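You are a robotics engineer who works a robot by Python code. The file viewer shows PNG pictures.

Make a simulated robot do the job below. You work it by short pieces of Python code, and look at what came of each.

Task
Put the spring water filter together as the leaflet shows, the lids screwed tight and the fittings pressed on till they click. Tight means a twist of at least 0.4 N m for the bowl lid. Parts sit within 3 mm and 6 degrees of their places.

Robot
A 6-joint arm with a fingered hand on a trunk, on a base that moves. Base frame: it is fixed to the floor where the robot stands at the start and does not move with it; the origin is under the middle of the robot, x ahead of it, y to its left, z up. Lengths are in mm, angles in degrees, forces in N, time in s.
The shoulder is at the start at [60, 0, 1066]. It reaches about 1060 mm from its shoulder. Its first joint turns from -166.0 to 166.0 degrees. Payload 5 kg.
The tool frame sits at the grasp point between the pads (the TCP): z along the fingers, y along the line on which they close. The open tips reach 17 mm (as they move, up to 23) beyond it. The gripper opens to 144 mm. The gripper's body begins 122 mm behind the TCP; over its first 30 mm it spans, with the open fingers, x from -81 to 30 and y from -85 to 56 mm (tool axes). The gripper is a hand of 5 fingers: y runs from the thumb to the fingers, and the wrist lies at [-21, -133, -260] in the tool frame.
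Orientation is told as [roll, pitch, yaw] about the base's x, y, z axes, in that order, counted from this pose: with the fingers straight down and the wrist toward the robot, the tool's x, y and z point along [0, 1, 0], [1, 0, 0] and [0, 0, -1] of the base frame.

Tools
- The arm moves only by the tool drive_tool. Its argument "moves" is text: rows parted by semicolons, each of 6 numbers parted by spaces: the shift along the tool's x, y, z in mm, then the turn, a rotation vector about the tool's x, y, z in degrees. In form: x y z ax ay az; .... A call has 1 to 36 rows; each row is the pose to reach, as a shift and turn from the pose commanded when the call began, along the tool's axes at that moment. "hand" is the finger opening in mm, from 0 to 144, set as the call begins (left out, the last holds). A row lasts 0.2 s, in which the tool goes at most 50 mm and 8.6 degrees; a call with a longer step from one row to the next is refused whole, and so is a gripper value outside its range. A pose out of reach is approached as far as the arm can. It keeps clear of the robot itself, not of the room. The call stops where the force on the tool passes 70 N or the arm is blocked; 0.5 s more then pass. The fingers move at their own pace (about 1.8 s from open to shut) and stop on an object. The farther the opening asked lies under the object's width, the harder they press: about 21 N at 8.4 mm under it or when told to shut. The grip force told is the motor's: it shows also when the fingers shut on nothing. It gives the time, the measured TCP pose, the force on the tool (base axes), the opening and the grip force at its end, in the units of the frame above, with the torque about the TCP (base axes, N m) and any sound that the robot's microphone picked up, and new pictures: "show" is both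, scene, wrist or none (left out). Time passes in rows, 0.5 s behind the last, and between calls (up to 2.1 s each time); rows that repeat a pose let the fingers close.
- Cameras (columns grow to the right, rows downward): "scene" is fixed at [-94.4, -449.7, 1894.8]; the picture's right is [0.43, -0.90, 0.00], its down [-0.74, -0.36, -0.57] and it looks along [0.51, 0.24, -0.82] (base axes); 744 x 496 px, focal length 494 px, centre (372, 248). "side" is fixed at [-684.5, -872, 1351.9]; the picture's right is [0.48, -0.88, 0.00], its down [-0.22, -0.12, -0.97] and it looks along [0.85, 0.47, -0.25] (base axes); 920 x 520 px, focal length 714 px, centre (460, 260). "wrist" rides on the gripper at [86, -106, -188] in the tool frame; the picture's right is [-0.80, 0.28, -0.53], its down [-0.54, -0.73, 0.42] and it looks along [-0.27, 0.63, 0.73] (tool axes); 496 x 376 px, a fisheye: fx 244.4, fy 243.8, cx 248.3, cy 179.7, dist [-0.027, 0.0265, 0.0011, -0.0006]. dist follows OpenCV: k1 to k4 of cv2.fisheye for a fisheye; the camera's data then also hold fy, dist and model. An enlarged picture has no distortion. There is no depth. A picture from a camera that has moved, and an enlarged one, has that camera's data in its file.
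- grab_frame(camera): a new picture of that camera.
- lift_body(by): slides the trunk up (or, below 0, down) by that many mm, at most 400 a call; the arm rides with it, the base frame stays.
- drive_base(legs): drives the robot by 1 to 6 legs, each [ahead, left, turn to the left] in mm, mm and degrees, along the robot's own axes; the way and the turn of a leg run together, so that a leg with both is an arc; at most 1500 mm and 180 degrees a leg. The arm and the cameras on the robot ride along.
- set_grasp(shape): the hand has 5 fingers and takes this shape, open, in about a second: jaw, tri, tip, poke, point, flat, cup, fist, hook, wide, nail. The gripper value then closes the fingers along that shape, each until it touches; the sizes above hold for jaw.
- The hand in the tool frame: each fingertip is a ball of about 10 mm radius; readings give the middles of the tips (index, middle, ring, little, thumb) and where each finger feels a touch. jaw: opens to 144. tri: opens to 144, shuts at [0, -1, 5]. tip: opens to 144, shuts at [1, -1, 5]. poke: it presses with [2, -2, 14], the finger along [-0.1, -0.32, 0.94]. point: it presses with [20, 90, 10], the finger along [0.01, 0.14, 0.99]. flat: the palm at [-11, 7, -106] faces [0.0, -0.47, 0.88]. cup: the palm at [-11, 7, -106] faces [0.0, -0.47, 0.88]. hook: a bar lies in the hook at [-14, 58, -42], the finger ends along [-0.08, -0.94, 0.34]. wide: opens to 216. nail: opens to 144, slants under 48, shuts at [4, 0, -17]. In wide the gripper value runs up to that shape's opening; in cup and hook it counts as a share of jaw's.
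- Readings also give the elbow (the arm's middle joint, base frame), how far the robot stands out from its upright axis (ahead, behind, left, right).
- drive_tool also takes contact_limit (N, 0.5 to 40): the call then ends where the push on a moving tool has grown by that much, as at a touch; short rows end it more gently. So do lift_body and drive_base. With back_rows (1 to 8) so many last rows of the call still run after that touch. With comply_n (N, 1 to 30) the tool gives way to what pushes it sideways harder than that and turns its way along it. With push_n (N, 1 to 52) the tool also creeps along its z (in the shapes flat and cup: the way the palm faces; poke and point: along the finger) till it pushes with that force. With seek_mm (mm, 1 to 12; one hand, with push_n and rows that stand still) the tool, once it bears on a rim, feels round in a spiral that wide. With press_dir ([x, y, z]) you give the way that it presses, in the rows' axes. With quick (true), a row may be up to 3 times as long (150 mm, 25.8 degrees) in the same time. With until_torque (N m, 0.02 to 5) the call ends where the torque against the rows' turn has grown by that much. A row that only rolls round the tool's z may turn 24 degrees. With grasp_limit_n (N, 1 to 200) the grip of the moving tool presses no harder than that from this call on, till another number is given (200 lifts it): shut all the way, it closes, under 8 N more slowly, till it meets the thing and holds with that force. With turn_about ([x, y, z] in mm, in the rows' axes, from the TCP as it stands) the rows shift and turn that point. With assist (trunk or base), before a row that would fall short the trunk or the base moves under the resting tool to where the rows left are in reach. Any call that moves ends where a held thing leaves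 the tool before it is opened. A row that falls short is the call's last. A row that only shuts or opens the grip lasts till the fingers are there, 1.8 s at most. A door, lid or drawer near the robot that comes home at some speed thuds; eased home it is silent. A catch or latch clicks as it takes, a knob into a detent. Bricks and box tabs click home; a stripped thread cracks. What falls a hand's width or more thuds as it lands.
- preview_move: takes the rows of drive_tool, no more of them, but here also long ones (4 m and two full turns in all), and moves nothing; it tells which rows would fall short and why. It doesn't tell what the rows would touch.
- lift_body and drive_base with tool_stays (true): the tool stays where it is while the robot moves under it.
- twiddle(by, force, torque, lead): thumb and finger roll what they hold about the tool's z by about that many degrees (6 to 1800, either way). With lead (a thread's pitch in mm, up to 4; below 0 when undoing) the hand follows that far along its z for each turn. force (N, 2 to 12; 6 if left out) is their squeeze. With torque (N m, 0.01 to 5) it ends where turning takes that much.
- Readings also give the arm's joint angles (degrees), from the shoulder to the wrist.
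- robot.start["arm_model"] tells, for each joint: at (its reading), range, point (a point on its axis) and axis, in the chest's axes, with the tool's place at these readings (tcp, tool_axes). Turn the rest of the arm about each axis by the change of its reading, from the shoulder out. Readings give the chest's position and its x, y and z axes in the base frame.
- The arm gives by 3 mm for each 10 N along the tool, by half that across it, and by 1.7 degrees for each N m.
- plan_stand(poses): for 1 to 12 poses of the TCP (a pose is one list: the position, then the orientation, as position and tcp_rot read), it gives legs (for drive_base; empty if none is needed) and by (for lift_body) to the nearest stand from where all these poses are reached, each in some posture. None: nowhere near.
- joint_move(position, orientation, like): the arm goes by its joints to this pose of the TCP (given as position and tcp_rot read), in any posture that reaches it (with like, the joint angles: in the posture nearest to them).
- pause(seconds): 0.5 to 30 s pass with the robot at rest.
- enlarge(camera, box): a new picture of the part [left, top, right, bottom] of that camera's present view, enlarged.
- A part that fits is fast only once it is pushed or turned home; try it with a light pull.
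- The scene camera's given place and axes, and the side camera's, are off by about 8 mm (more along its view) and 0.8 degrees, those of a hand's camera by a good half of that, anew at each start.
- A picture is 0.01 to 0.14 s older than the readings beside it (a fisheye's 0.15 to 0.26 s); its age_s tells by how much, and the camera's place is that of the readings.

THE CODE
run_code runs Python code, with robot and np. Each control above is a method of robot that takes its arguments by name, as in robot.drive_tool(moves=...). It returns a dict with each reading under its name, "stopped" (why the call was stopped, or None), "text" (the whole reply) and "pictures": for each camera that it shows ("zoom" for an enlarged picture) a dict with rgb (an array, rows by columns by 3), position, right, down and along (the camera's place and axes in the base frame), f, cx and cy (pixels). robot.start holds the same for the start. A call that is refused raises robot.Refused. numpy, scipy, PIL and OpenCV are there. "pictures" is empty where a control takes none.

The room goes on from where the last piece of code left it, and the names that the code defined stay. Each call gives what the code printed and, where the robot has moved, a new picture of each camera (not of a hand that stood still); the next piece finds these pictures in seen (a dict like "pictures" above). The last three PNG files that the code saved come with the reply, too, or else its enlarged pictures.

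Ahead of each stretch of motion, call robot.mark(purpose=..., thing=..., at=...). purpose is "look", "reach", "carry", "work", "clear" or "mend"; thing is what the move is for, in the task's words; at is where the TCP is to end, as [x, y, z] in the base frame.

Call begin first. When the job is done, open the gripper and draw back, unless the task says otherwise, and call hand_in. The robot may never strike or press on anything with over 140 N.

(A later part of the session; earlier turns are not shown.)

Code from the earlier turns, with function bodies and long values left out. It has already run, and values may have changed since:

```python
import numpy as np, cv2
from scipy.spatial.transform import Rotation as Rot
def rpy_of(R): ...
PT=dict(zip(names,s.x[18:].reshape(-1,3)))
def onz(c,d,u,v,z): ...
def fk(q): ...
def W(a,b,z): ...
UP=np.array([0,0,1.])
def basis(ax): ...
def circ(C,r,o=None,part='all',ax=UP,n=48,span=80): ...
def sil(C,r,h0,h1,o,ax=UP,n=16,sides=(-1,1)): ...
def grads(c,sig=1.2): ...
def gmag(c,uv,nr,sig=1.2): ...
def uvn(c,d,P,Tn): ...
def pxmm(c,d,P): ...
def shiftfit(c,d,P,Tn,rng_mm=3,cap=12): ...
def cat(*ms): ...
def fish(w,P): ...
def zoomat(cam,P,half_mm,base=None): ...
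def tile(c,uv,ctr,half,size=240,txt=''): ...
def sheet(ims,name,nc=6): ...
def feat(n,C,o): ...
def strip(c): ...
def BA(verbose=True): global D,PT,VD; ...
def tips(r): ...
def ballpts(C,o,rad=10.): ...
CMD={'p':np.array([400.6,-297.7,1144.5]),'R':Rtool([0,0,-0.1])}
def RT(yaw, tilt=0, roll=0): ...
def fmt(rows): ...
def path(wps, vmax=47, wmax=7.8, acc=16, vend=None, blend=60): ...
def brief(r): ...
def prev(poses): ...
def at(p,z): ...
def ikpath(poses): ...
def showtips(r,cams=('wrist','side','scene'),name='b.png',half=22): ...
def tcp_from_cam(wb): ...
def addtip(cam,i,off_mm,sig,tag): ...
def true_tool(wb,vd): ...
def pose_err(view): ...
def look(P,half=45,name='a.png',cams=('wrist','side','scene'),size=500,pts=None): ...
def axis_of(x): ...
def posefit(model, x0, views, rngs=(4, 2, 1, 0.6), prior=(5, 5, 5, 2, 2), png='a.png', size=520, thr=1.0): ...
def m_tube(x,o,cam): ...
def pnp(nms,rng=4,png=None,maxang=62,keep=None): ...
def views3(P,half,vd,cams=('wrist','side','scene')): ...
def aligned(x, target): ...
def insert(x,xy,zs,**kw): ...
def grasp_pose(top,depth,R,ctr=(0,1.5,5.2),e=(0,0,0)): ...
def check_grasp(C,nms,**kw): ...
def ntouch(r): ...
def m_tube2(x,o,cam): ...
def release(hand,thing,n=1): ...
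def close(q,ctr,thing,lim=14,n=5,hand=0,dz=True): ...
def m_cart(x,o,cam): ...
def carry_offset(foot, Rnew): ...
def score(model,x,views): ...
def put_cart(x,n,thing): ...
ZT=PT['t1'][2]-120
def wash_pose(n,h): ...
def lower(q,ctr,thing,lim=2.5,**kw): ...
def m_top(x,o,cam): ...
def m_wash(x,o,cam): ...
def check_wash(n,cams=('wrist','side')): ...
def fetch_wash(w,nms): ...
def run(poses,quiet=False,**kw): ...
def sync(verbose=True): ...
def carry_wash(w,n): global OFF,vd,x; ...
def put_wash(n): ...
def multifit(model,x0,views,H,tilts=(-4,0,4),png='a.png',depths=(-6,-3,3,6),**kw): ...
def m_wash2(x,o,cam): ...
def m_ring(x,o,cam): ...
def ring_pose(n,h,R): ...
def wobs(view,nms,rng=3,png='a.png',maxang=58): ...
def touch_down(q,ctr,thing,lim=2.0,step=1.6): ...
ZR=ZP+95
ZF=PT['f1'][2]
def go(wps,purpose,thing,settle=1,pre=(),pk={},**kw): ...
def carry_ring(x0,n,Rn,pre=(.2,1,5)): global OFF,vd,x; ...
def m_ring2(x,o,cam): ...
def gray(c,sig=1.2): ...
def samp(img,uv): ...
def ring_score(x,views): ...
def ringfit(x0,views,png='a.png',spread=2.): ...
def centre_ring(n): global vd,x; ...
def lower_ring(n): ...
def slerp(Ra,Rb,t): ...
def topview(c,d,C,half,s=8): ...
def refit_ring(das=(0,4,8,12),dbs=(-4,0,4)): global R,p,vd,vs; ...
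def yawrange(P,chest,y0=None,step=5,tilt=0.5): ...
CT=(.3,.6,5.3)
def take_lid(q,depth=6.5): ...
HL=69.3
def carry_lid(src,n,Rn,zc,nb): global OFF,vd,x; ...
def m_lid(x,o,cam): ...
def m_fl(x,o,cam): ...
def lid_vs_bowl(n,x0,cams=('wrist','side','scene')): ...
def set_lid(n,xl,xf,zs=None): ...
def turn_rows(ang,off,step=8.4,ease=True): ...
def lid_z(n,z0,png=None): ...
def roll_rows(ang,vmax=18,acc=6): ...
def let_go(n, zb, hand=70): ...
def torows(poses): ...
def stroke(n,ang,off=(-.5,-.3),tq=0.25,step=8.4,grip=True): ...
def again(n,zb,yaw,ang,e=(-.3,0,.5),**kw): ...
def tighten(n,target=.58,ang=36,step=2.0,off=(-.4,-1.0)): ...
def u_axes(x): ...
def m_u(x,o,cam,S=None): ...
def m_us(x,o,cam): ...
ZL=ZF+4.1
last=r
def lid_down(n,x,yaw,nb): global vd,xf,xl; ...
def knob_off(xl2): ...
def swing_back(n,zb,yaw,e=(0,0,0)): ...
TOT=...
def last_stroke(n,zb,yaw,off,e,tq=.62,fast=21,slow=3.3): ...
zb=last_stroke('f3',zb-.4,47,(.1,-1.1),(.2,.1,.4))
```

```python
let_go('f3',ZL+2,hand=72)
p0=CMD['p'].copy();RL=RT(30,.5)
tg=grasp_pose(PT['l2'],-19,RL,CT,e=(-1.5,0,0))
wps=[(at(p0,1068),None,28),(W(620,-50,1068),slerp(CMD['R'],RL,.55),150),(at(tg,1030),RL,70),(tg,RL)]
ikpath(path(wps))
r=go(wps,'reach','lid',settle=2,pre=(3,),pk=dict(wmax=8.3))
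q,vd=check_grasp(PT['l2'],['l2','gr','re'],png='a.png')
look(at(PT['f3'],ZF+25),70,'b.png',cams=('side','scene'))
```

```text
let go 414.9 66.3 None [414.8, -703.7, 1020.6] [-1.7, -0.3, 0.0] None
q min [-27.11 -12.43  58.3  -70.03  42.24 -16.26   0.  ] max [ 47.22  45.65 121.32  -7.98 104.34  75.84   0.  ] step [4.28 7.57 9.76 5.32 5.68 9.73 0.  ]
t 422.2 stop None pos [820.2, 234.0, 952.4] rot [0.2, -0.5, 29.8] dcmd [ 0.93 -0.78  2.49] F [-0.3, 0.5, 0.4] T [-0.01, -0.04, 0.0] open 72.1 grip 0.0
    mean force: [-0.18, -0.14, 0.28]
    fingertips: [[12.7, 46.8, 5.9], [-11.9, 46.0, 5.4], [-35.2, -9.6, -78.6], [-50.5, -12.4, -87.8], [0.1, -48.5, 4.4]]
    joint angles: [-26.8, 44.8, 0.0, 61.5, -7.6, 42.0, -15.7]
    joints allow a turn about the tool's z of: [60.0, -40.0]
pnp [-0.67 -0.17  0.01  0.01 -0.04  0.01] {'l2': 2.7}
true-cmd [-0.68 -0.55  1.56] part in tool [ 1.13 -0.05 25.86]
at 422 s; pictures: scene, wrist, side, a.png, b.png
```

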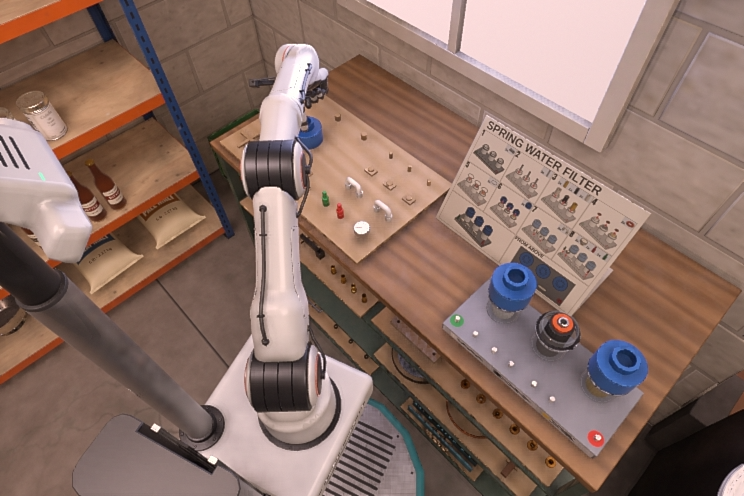

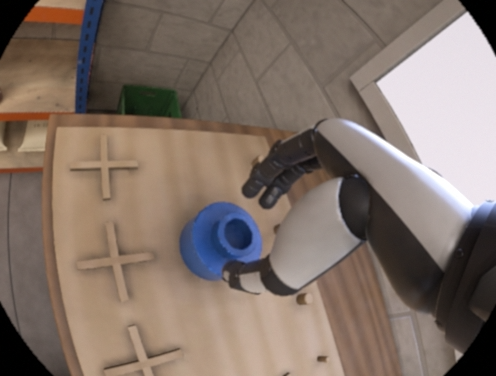

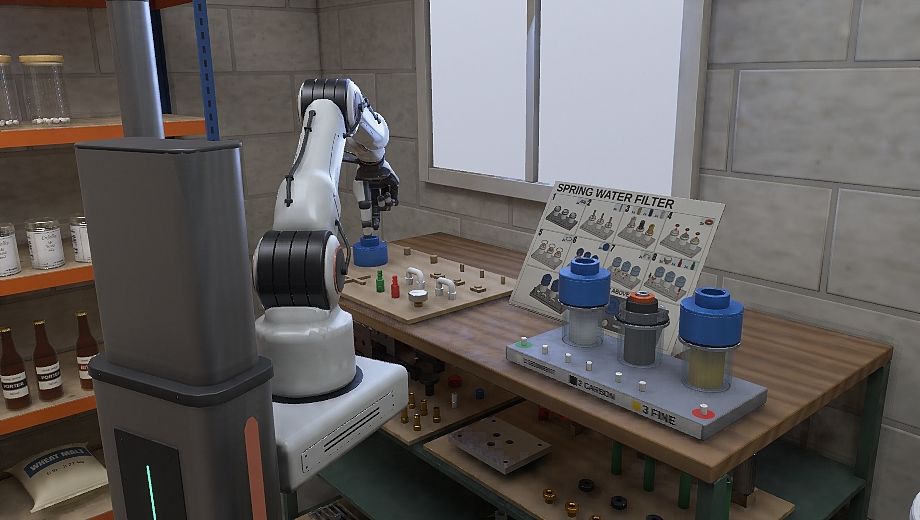

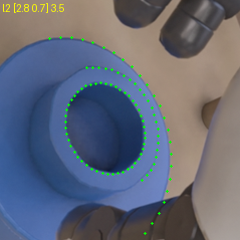

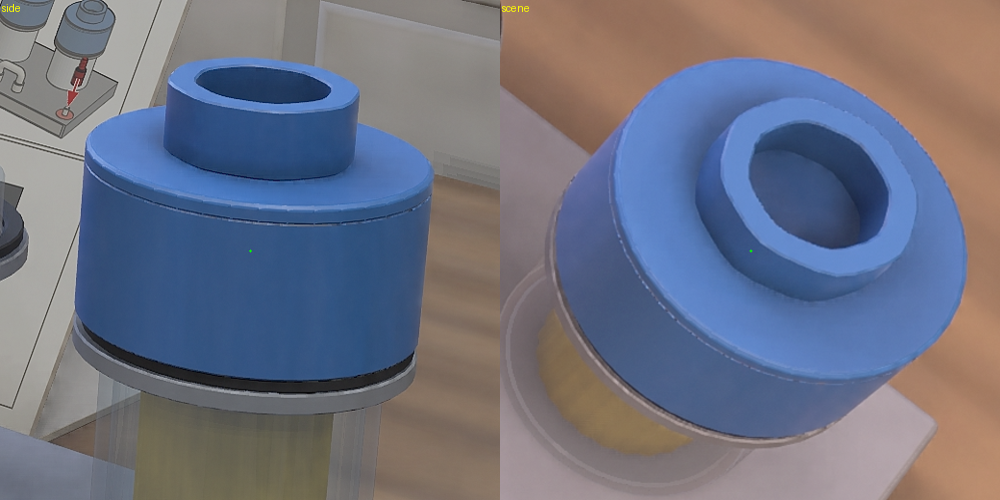

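```python
vd=np.zeros(6)
vs=views3(at(PT['l2'],ZT+30),70,vd,('wrist',))
xx,sd=posefit(m_lid,np.r_[at(PT['l2'],ZT),0,0],vs,rngs=(4,2,1,.6),prior=(5,5,1,.2,.2),png='c.png')
wb=robot.grab_frame(camera='wrist')['pictures']['wrist'];pt,Rt=true_tool(wb,vd);q=Rt.T@(xx[:3]+UP*HL-pt);print(xx[:3]-at(PT['l2'],ZT),q)
assert np.abs(q[:2]).max()<5
r=take_lid(q)
assert ntouch(r)>=2 and 36<r['opening']<50
Rn=RT(36,.5);foot0=at(PT['l2'],ZT);p0=CMD['p'].copy()
tc=np.array([t for t in r['touch'] if t is not None]);yc=(tc[:2,1].mean()+tc[-1,1])/2+.7;OFF0=np.array([0,-yc,(CMD['R'].T@(p0-foot0))[2]]);print(OFF0)
tg=at(PT['f2'],1040)+Rn@OFF0;Re=RT(52,.5);te=at(PT['f2'],1000)+Re@OFF0
wps=[(at(p0,1040),None,70),(W(620,0,tg[2]),Rn,120),(tg,Rn,26),(te,Re)]
ikpath(path(wps))
r=go(wps,'carry','lid',pre=(.5,3,9),settle=2)
vd=pnp(['dg','dr','s1','s2','s3','s4','s5','s6'],maxang=60)
foot=CMD['p']-CMD['R']@OFF0
x,sd=multifit(m_lid,np.r_[foot,0,0],views3(foot+UP*25,75,vd),HL,tilts=(-2,2),depths=(-3,3),png='a.png')
print(x,x[:3]-PT['f2'])
```

```text
[ 2.95 -2.24 -1.24] [-1.5   1.3  27.52]
None [821.7, 234.8, 922.8] 62.3 [[6.8, 43.7, 17.4], None, None, None, None]
t 424.7 stop None pos [822.7, 234.3, 924.1] rot [0.2, -0.8, 29.8] dcmd [1.71 0.6  2.9 ] F [0.8, 1.1, 3.4] T [0.1, -0.07, -0.03] open 48.8 grip 0.1
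    mean force: [0.23, 0.01, 2.5]
    fingertips: [[13.3, 30.1, 5.5], [-11.5, 30.9, 6.0], [-34.8, -10.7, -77.9], [-52.1, -12.7, -86.8], [0.0, -41.9, 3.8]]
    touch: [[13.2, 29.1, 13.9], [-6.8, 22.5, 6.0], -, -, [-1.1, -45.4, 16.7]]
    joint angles: [-26.7, 46.5, 0.0, 62.7, -6.1, 38.3, -15.2]
    joints allow a turn about the tool's z of: [70.0, -40.0]
[  0.    9.1 -64.9]
q min [ -26.9    -5.3    57.89   -9.64   39.62 -154.34    0.  ] max [ 62.58  46.1  109.61  17.65 117.14 -15.45   0.  ] step [6.42 6.98 9.1  4.1  6.11 7.71 0.  ]
t 432.0 stop None pos [462.5, -578.9, 1064.3] rot [0.0, -0.5, 52.1] dcmd [-1.26 -0.66 -0.68] F [-0.1, 0.2, -0.7] T [0.03, 0.01, -0.03] open 38.2 grip 20.9
    mean force: [-0.24, 0.01, -1.52]
    fingertips: [[12.4, 26.5, 5.7], [-12.4, 25.5, 5.4], [-35.4, -5.6, -92.2], [-52.4, -8.3, -100.0], [1.2, -37.3, 3.1]]
    touch: [[10.0, 19.2, 6.2], [-8.6, 18.8, 5.1], -, -, [0.3, -28.4, 4.1]]
    joint angles: [61.4, 27.8, 0.0, 72.6, -5.1, 117.2, -154.4]
    joints allow a turn about the tool's z of: [250.0, -10.0]
pnp [ 0.21  0.86 -0.49  0.    0.04  0.01] {'dg': 1.5, 'dr': 0.2, 's1': 0.8, 's2': 0.6, 's3': 1.0, 's4': 1.8, 's5': 1.9, 's6': 2.1}
score 2.84
[ 461.24 -580.99  996.07   -0.51   -1.05] [ 2.73  3.97 50.49]
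at 432 s; pictures: scene, wrist, side, c.png, a.png
```

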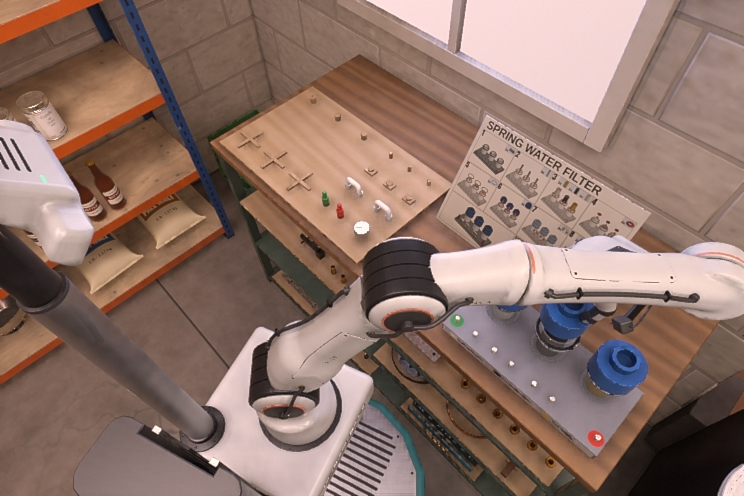

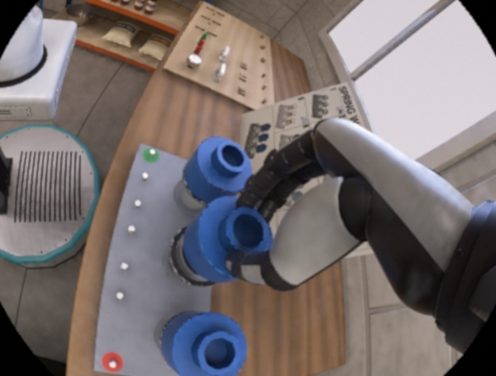

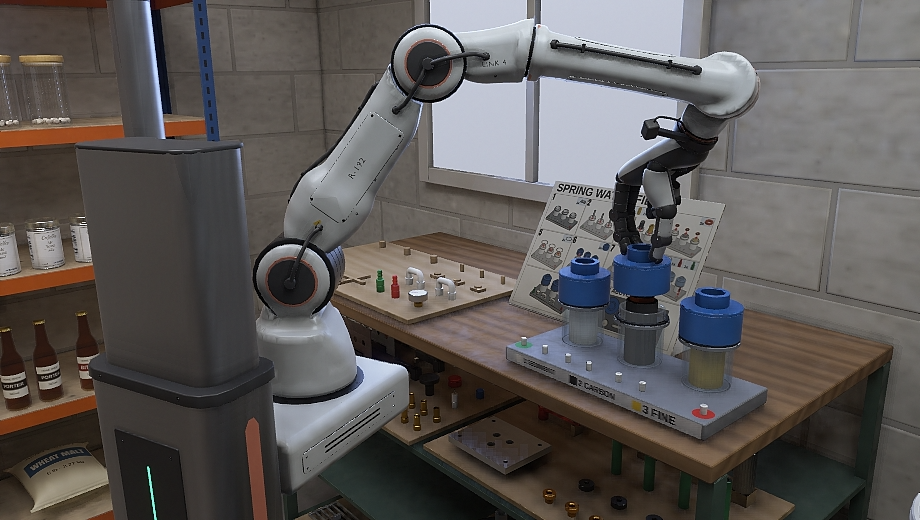

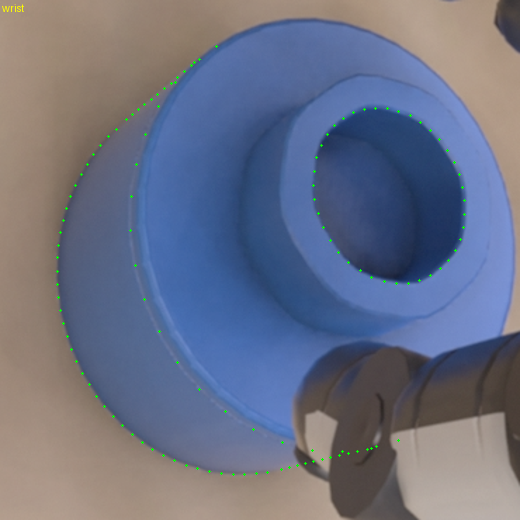

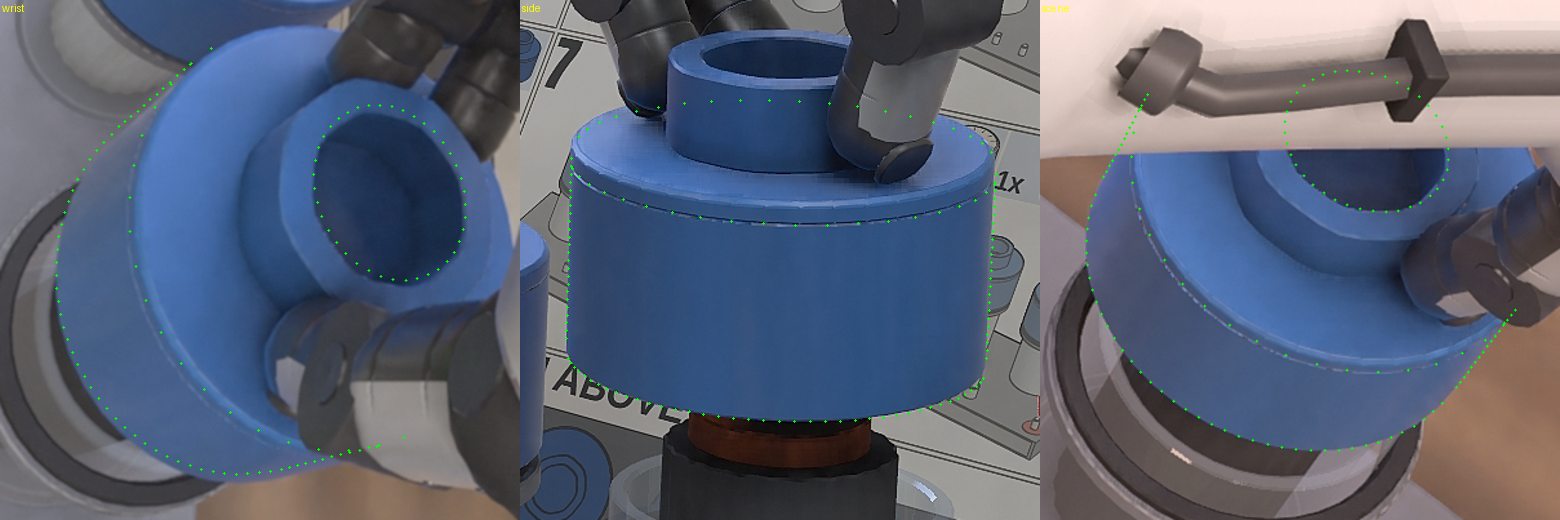

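```python
NB2=['dg','dr','s1','s2','s3','s4','s5','s6']
vd=pnp(NB2,maxang=60)
x,sd=posefit(m_lid,x,views3(x[:3]+UP*25,75,vd),rngs=(3,2,1,.6),png='c.png');print(x,x[:3]-PT['f2'])
assert np.abs(x[3:]).max()<3
Rc=Rot.from_rotvec(np.radians([x[3],x[4],0])).inv().as_matrix()
tg,Rn=aligned(x,at(PT['f2'],ZR+8))
r=go([(at(tg,CMD['p'][2]-6),Rn,4),(tg,Rn)],'carry','lid',settle=2,pk=dict(vend=3,acc=6))
vd=pnp(NB2,maxang=60)
xl,xf=lid_vs_bowl('f2',np.r_[at(PT['f2'],ZR+8),0,0])
```

```text
pnp [ 0.21  0.86 -0.49  0.    0.04  0.01] {'dg': 1.5, 'dr': 0.2, 's1': 0.8, 's2': 0.5, 's3': 1.0, 's4': 1.8, 's5': 1.9, 's6': 2.1}
[ 461.23 -580.95  996.13   -0.47   -1.09] [ 2.72  4.01 50.56]
t 433.3 stop None pos [461.8, -581.2, 1042.7] rot [1.1, -0.3, 52.1] dcmd [-0.56  1.62  1.01] F [0.7, 0.0, -2.3] T [0.01, 0.01, 0.0] open 38.4 grip 21.0
    mean force: [0.16, -0.21, -1.22]
    fingertips: [[12.4, 26.5, 5.7], [-12.4, 25.5, 5.4], [-35.4, -5.6, -92.2], [-52.4, -8.3, -100.0], [0.2, -37.2, 4.4]]
    touch: [[8.4, 18.4, 6.1], [-8.6, 19.0, 5.0], -, -, [0.5, -29.6, 3.8]]
    joint angles: [61.3, 29.6, 0.0, 73.2, -4.9, 115.4, -153.9]
    joints allow a turn about the tool's z of: [250.0, -10.0]
pnp [-0.14 -0.82 -0.28  0.1   0.04  0.1 ] {'dg': 0.9, 'dr': 0.2, 's1': 0.7, 's2': 0.6, 's3': 0.2, 's4': 1.6, 's5': 1.8, 's6': 2.1}
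lid-PT [ 0.17  0.44  8.27 -0.27 -0.03] flange-PT [0.87 0.22 0.12]
at 433 s; pictures: scene, wrist, side, c.png, a.png, b.png
```

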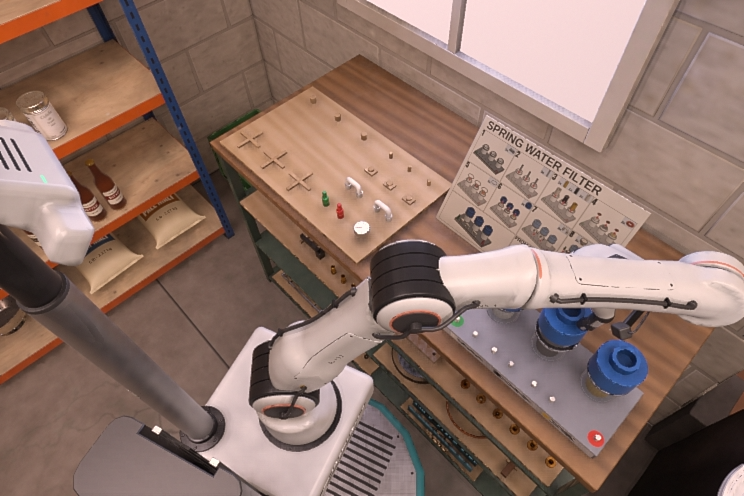

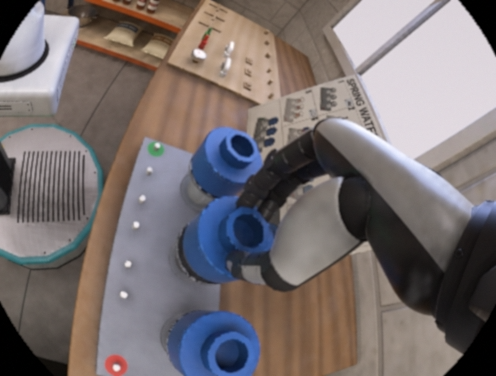

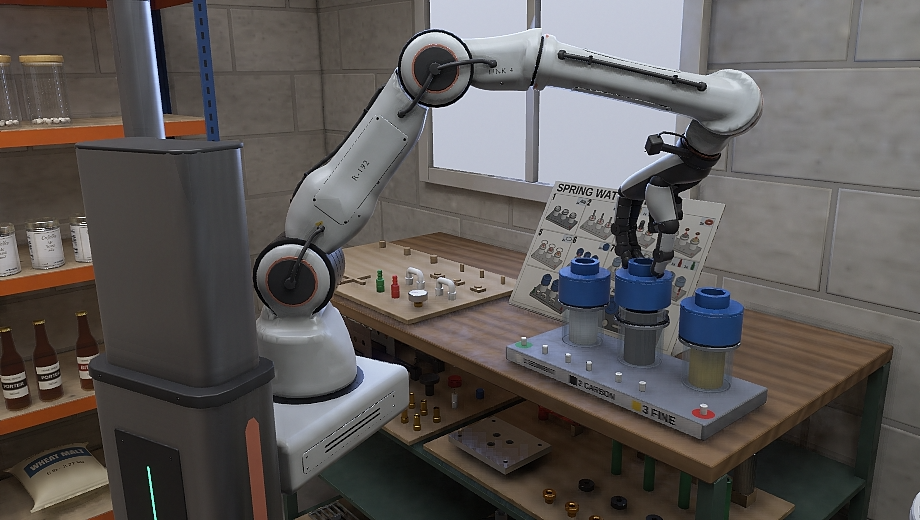

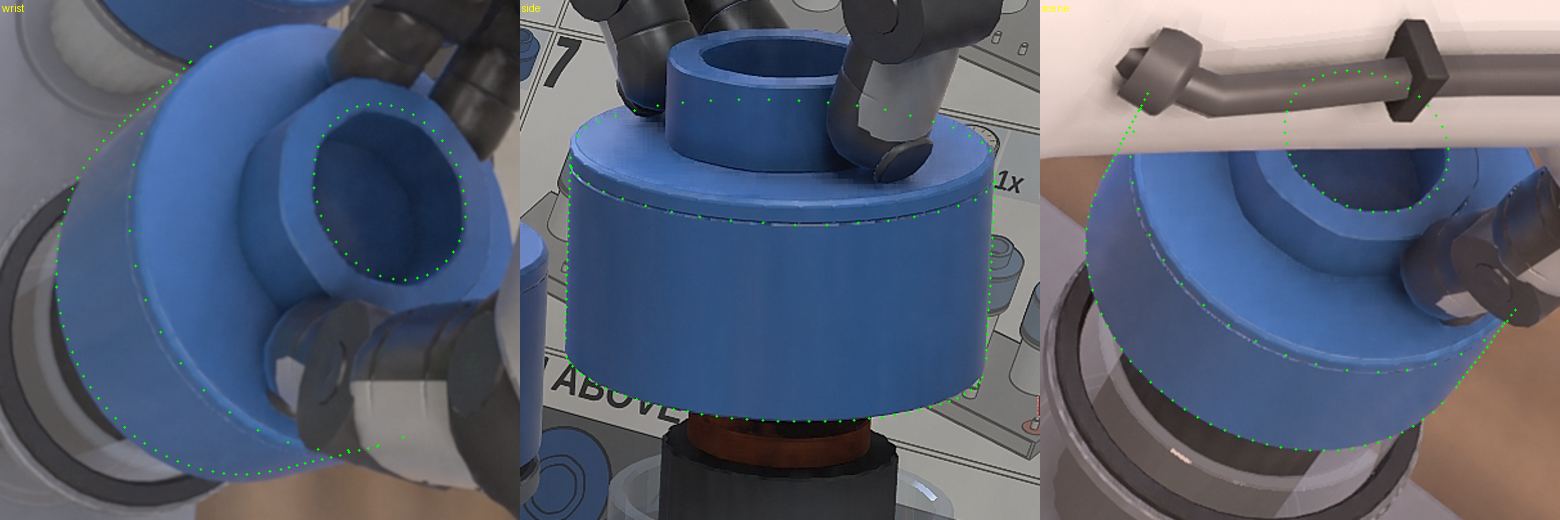

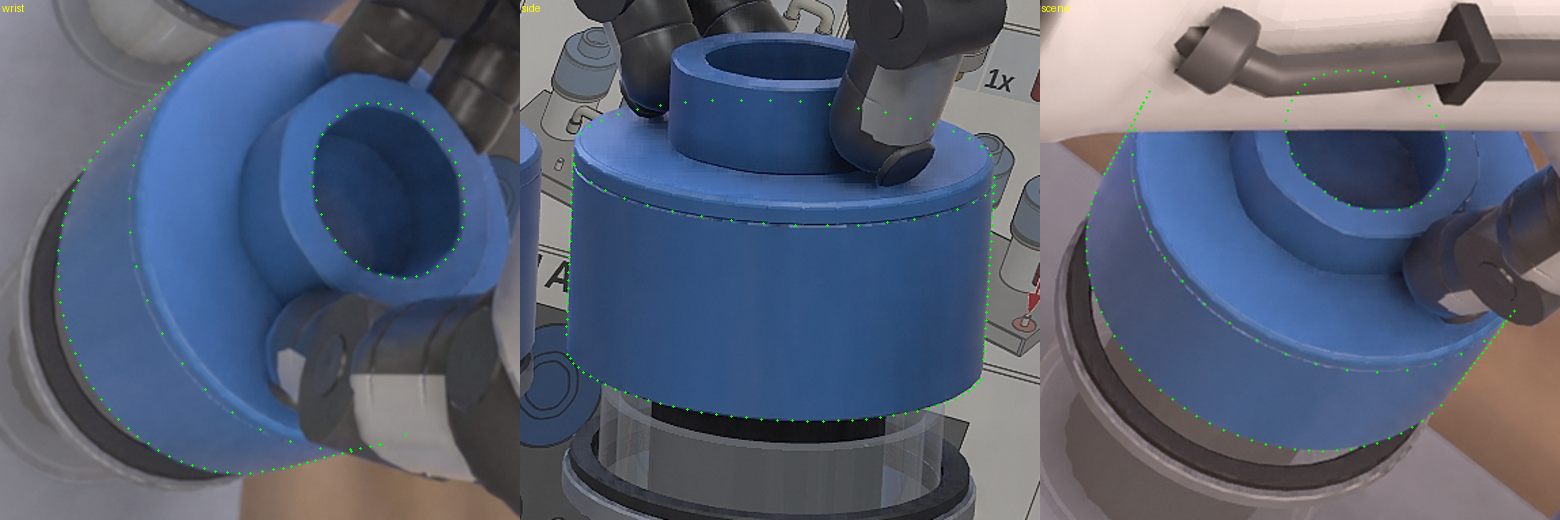

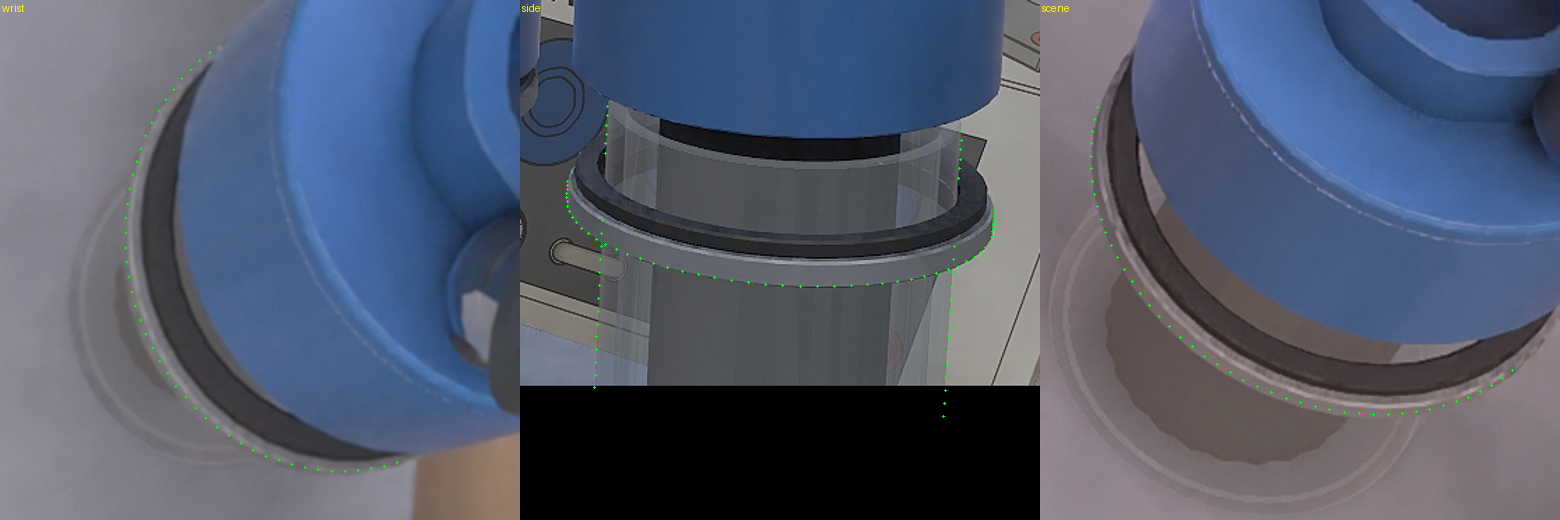

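```python
xf[:3]=PT['f2']+[.2,.1,0]
z0=last['position'][2]
r=set_lid('f2',xl,xf,zs=[ZR+6,ZR+3.5,ZR+1.5,ZR-.5,ZR-2.5,ZR-4.3,ZR-5.8,ZR-7,ZR-8.2,ZR-9.4,ZR-10.6])
vd=pnp(NB2,maxang=60)
xl2,xf2=lid_vs_bowl('f2',np.r_[xf[:2],xl[2]+r['position'][2]-z0,0,0])
offL=knob_off(xl2)
assert abs(xl2[2]-(ZR-6))<1.2 and np.abs(xl2[3:]).max()<1.2
ikpath(turn_rows(-232,offL))
r=stroke('f2',232,off=offL[:2]+[0,0],grip=False)
zb=lid_z('f2',ZF+11.5,'c.png')[2];TOT=232
```

```text
t 436.0 stop stopped in row 11: the force on the tool changed by as much as was asked; the commanded pose now lies on the row's line, as far along as the tool got pos [460.6, -581.9, 1026.8] rot [1.2, -0.4, 51.9] dcmd [0. 0. 0.] F [-0.3, 0.6, 1.1] T [0.05, -0.05, -0.09] open 37.9 grip 20.6
    fingertips: [[12.4, 26.5, 5.7], [-12.4, 25.5, 5.4], [-35.4, -5.6, -92.2], [-52.4, -8.3, -100.0], [0.2, -37.2, 4.4]]
    touch: [[8.8, 18.7, 6.0], [-8.0, 19.6, 4.7], -, -, [-0.8, -28.5, 3.9]]
    joint angles: [61.4, 30.1, 0.0, 74.5, -3.7, 113.2, -153.8]
    joints allow a turn about the tool's z of: [100.0, -10.0]
    stopped in row 11: the force on the tool changed by as much as was asked; the commanded pose now lies on the row's line, as far along as the tool got
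sync dp [ 1.77 -1.36 -0.52] dR [0.07 0.13 0.1 ]
foot z now ~ 957.2556910134992 target 954.2827945015239
pnp [0.49 0.05 0.84 0.1  0.08 0.  ] {'dg': 0.6, 'dr': 0.5, 's1': 0.7, 's2': 0.9, 's3': 0.1, 's4': 1.4, 's5': 1.7, 's6': 2.1}
lid-PT [-0.22 -0.15 -6.69 -0.11  0.5 ] flange-PT [-0.1  -0.05  0.47]
knob top in tool [ 1.19 -3.61 -0.85] true-cmd [-0.33  0.42  0.37] true rot [ 1.21 -0.46 52.03]
q min [  35.73   -1.76   72.48  -72.69   32.73 -150.51    0.  ] max [ 63.9   31.54 116.35  24.22 132.33  92.88   0.  ] step [ 2.71  3.11  4.45 14.07  7.62 21.3   0.  ]
t 442.2 stop None pos [454.3, -583.8, 1024.5] rot [1.6, -0.2, -179.9] dcmd [0. 0. 0.] F [-0.9, -0.5, 4.1] T [0.02, 0.04, 0.06] open 37.9 grip 20.9
    fingertips: [[12.4, 26.5, 5.7], [-12.6, 25.9, 5.6], [-35.4, -5.6, -92.2], [-52.4, -8.3, -100.0], [1.0, -37.7, 4.3]]
    touch: [[9.3, 19.9, 5.8], [-7.7, 18.9, 5.9], -, -, [0.4, -29.0, 3.4]]
    joint angles: [39.0, 31.3, 0.0, 73.0, -72.1, 131.4, 93.6]
    joints allow a turn about the tool's z of: [90.0, -120.0]
sync dp [ 0.83 -0.23 -2.4 ] dR [ 0.25  0.18 -0.11]
turned 231.8942071383779
lid bottom over flange 11.8 [-0.09  0.08 11.76  0.28 -0.67] score 3.35
at 442 s; pictures: scene, wrist, side, a.png, b.png, c.png
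```

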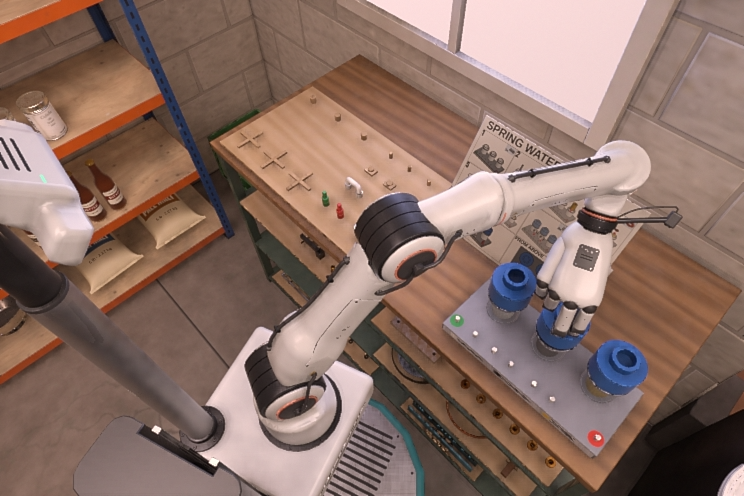

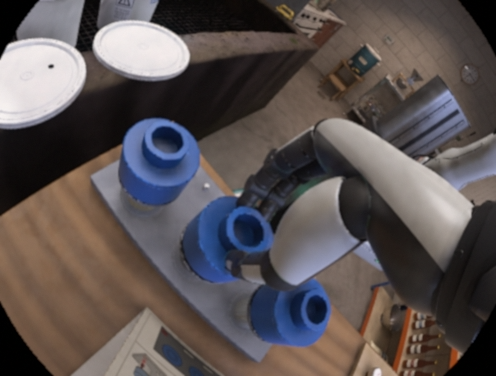

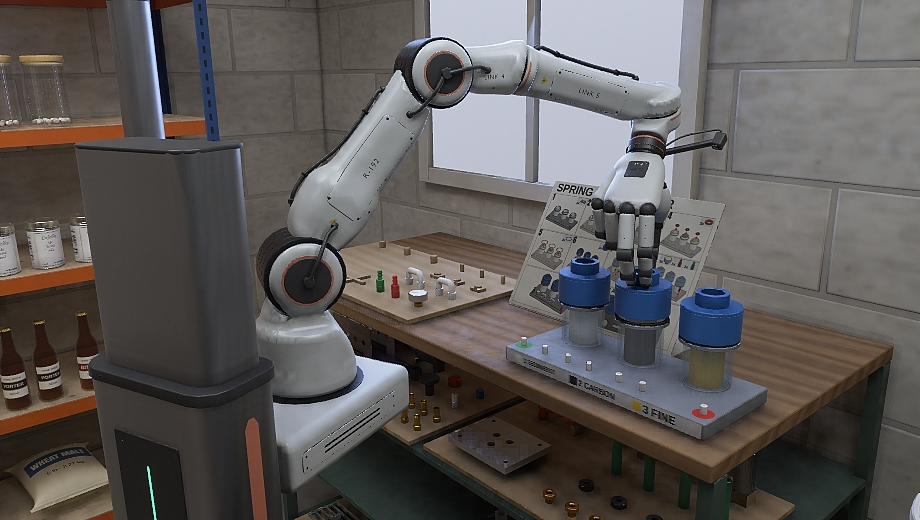

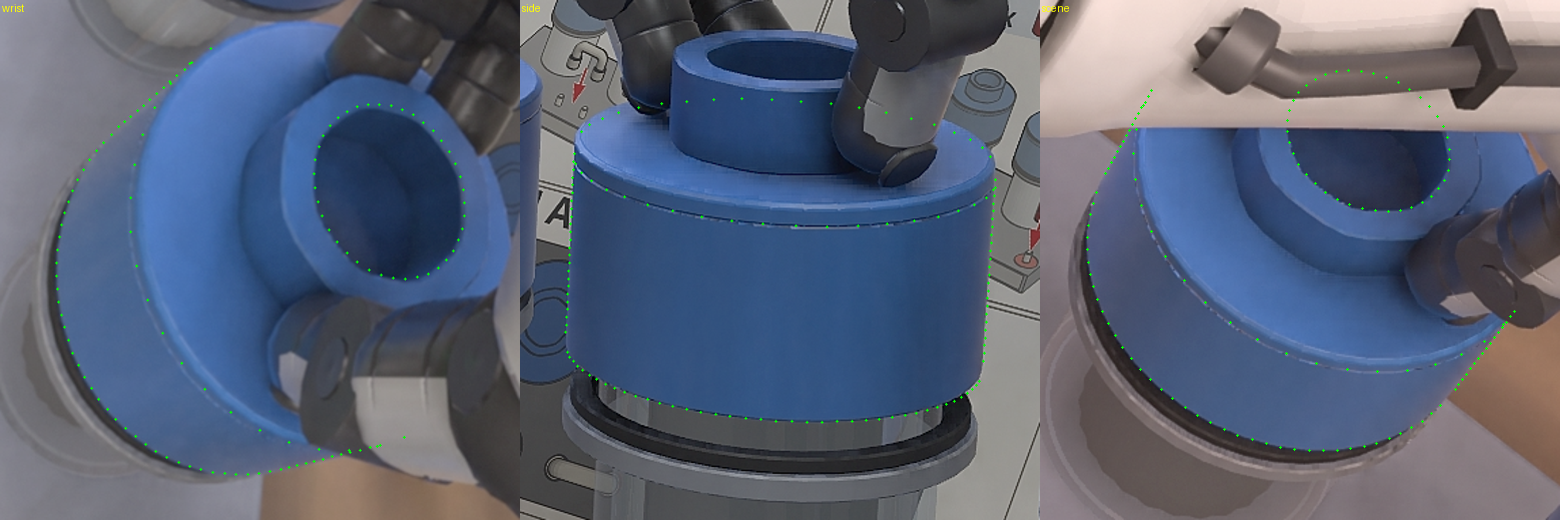

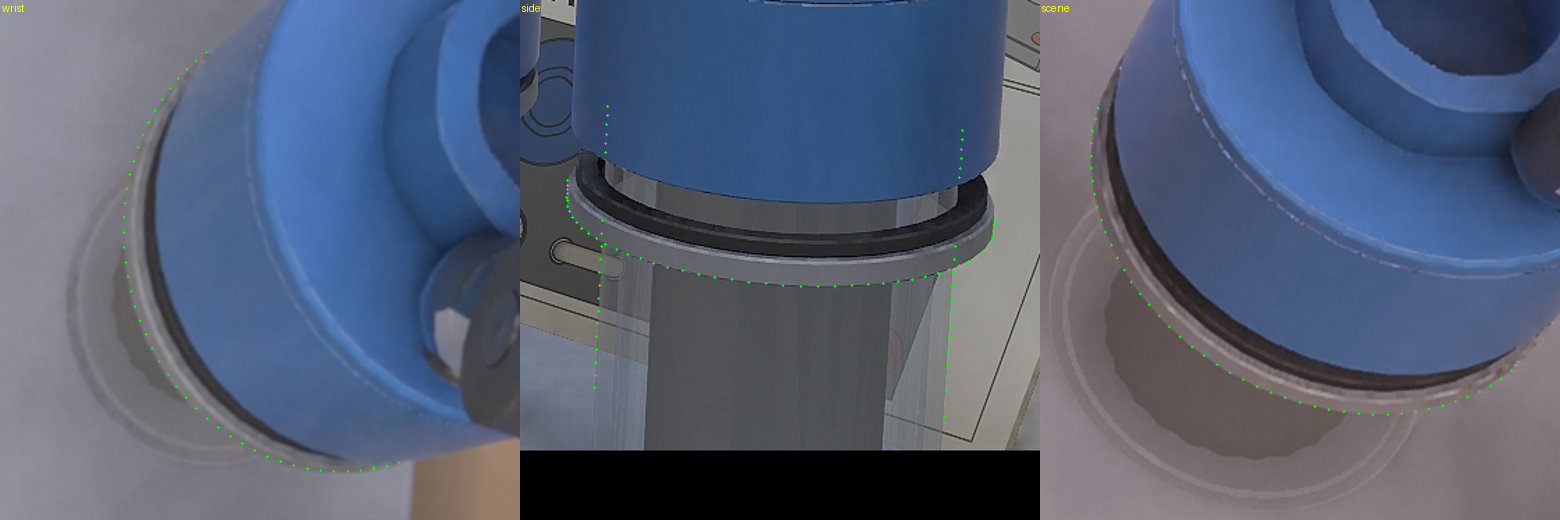

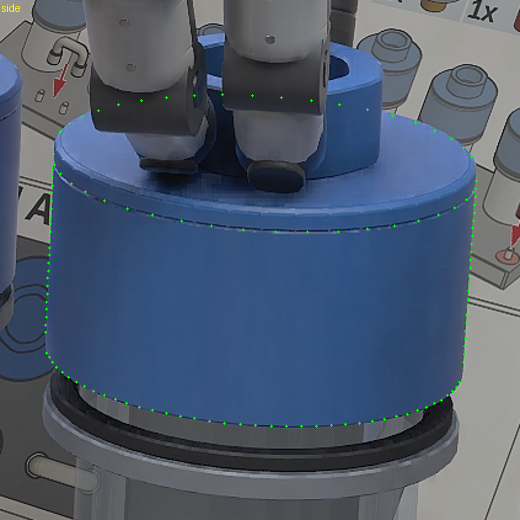

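```python
for k in range(3):
    zb=again('f2',zb-.4,52,229,off=(-.1,-1.1),e=(-.2,.1,.3));TOT+=229
    if last['stopped'] is not None: break
print(TOT)
```

```text
let go 444.0 70.8 None [455.3, -584.3, 1028.5] [-0.1, 0.8, -0.1] None
back 449.0 [458.5, -584.8, 1025.4] [-0.1, -0.4, 52.3] None [0.6, 0.1, -0.6] None
grip 450.5 42.5 21.1 [[8.1, 23.4, 5.1], [-8.5, 22.4, 5.7], None, None, [0.5, -25.9, 5.0]] [-1.8, -1.2, -0.9] [-0.03, 0.03, 0.01]
t 456.7 stop None pos [457.8, -584.7, 1023.0] rot [0.1, -0.2, -177.1] dcmd [0. 0. 0.] F [0.3, 2.4, 5.8] T [0.0, -0.16, 0.04] open 40.9 grip 21.3
    fingertips: [[13.1, 28.0, 5.3], [-12.5, 29.1, 4.5], [-35.4, -5.8, -93.4], [-50.9, -8.4, -100.1], [0.4, -32.4, 4.3]]
    touch: [[8.8, 23.4, 5.2], [-9.3, 21.4, 5.6], -, -, [0.7, -27.2, 6.0]]
    joint angles: [39.1, 31.8, 0.0, 72.5, -72.1, 130.7, 90.7]
    joints allow a turn about the tool's z of: [40.0, -120.0]
sync dp [-0.92 -1.44 -3.3 ] dR [0.08 0.3  0.1 ]
turned 229.1
lid bottom over flange 10.18 [-0.04  0.01 10.14  0.21 -1.05] score 3.46
let go 457.7 58.5 None [456.4, -585.5, 1024.8] [-0.8, 0.2, 0.1] None
back 462.1 [458.8, -585.2, 1023.3] [0.0, -0.8, 51.9] None [-0.4, -0.2, 0.0] None
grip 464.0 42.6 20.9 [[10.3, 21.0, 4.7], [-11.2, 21.2, 5.4], None, None, [-0.1, -26.7, 4.4]] [1.4, 1.5, -0.1] [-0.01, 0.02, 0.0]
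t 470.2 stop None pos [456.3, -586.5, 1020.3] rot [0.0, -0.4, -177.1] dcmd [0. 0. 0.] F [-1.7, 1.7, 7.0] T [0.04, 0.01, 0.05] open 41.4 grip 21.2
    fingertips: [[12.1, 27.8, 5.7], [-12.6, 28.2, 4.9], [-36.3, -5.4, -92.6], [-52.3, -7.7, -99.9], [0.0, -34.9, 4.5]]
    touch: [[10.2, 21.4, 6.0], [-10.9, 20.7, 4.9], -, -, [-1.8, -27.5, 4.2]]
    joint angles: [39.1, 31.9, 0.0, 72.6, -72.1, 130.5, 90.8]
    joints allow a turn about the tool's z of: [40.0, -120.0]
sync dp [ 0.73  0.38 -2.4 ] dR [0.01 0.09 0.11]
turned 229.1
lid bottom over flange 7.98 [-0.05  0.11  7.95  0.22 -0.73] score 3.57
let go 471.2 61.3 None [456.8, -585.9, 1022.0] [-0.9, 0.3, -0.2] None
back 475.6 [459.5, -585.3, 1019.5] [0.2, -0.5, 51.8] None [-0.4, 0.1, 0.6] None
grip 477.5 41.0 20.8 [[8.9, 21.0, 5.4], [-9.0, 22.5, 4.7], None, None, [-0.1, -26.9, 4.1]] [2.3, 2.7, 0.6] [0.02, 0.02, -0.01]
t 483.7 stop None pos [456.1, -587.0, 1019.1] rot [0.2, -0.5, -177.0] dcmd [0. 0. 0.] F [-1.9, 0.8, 5.8] T [-0.03, -0.04, 0.05] open 40.5 grip 21.2
    fingertips: [[11.9, 27.2, 6.3], [-13.8, 26.6, 5.0], [-34.1, -6.5, -93.0], [-54.1, -8.2, -99.6], [-0.1, -35.1, 4.1]]
    touch: [[8.6, 20.9, 6.5], [-9.8, 21.1, 4.7], -, -, [0.2, -28.2, 5.4]]
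    joint angles: [39.0, 31.8, 0.0, 73.1, -71.7, 129.7, 91.8]
    joints allow a turn about the tool's z of: [40.0, -120.0]
sync dp [ 0.53  0.99 -3.54] dR [0.17 0.02 0.  ]
turned 229.0
lid bottom over flange 6.37 [-0.12  0.04  6.34  0.3  -1.09] score 3.95
919
at 484 s; pictures: scene, wrist, side, a.png
```

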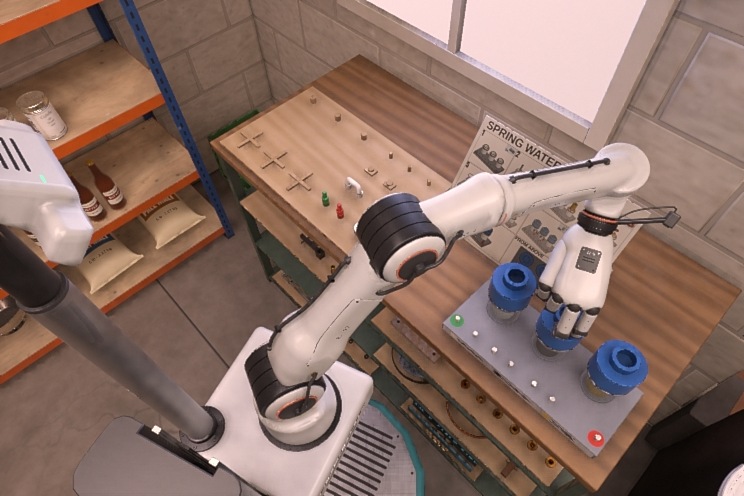

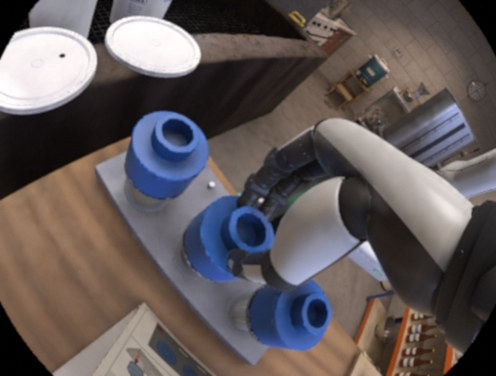

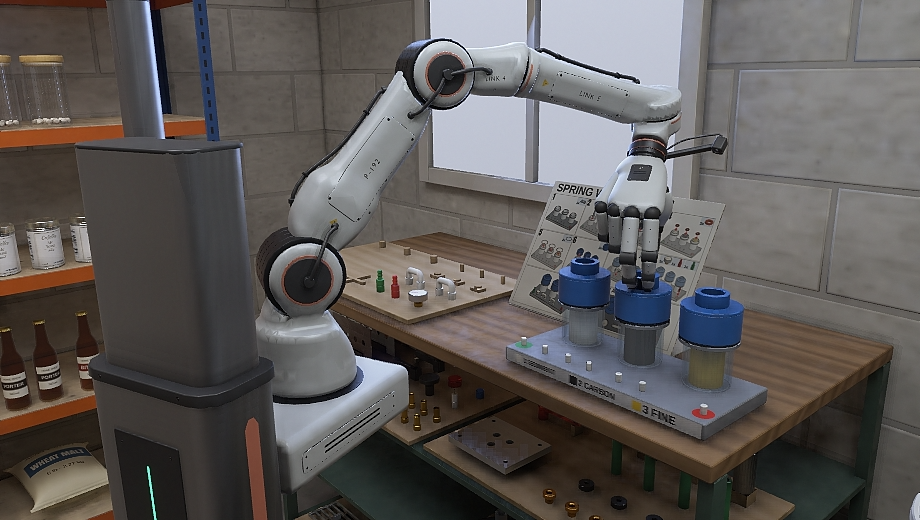

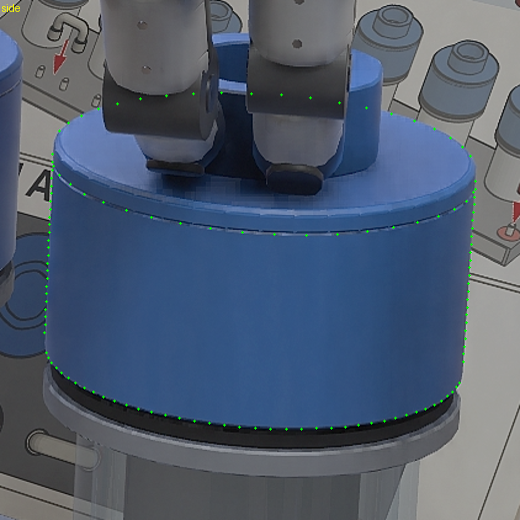

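```python
zb=last_stroke('f2',zb-.5,52,(-.1,-1.1),(-.2,.1,.3),tq=.64)
```

```text
let go 484.7 62.1 None [456.8, -587.5, 1021.0] [-0.1, -0.4, 0.0] None
back 489.1 [456.9, -583.8, 1018.1] [-0.2, -0.5, 51.7] None [-0.1, 0.7, -0.5] None
grip 490.6 43.3 21.3 [[9.5, 22.7, 5.4], [-9.9, 22.1, 4.9], None, None, [3.0, -29.2, 5.6]] [-0.4, -0.7, -0.1] [-0.06, 0.11, 0.0]
t 498.0 stop stopped in row 31: the torque grew by the amount asked; the commanded pose is now the measured one pos [458.9, -587.3, 1017.4] rot [0.4, -0.4, -140.5] dcmd [0. 0. 0.] F [-2.2, 0.6, 0.2] T [-0.01, 0.01, 0.56] open 40.6 grip 21.1
    fingertips: [[13.3, 28.1, 5.3], [-12.3, 29.8, 5.5], [-35.7, -5.6, -93.2], [-52.2, -7.9, -100.7], [-2.7, -34.2, 4.1]]
    touch: [[10.8, 20.9, 6.1], [-11.1, 21.8, 5.3], -, -, [-3.0, -25.9, 4.8]]
    joint angles: [35.8, 18.9, 0.0, 92.2, -66.4, 97.9, 84.7]
    joints allow a turn about the tool's z of: [80.0, -80.0]
    stopped in row 31: the torque grew by the amount asked; the commanded pose is now the measured one
sync dp [-0.26 -0.79 -0.45] dR [-0.05 -0.12 -0.77]
turned 192.5
lid bottom over flange 4.59 [-0.11  0.13  4.56  0.32 -0.75] score 3.8
at 498 s; pictures: scene, wrist, side, a.png
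```

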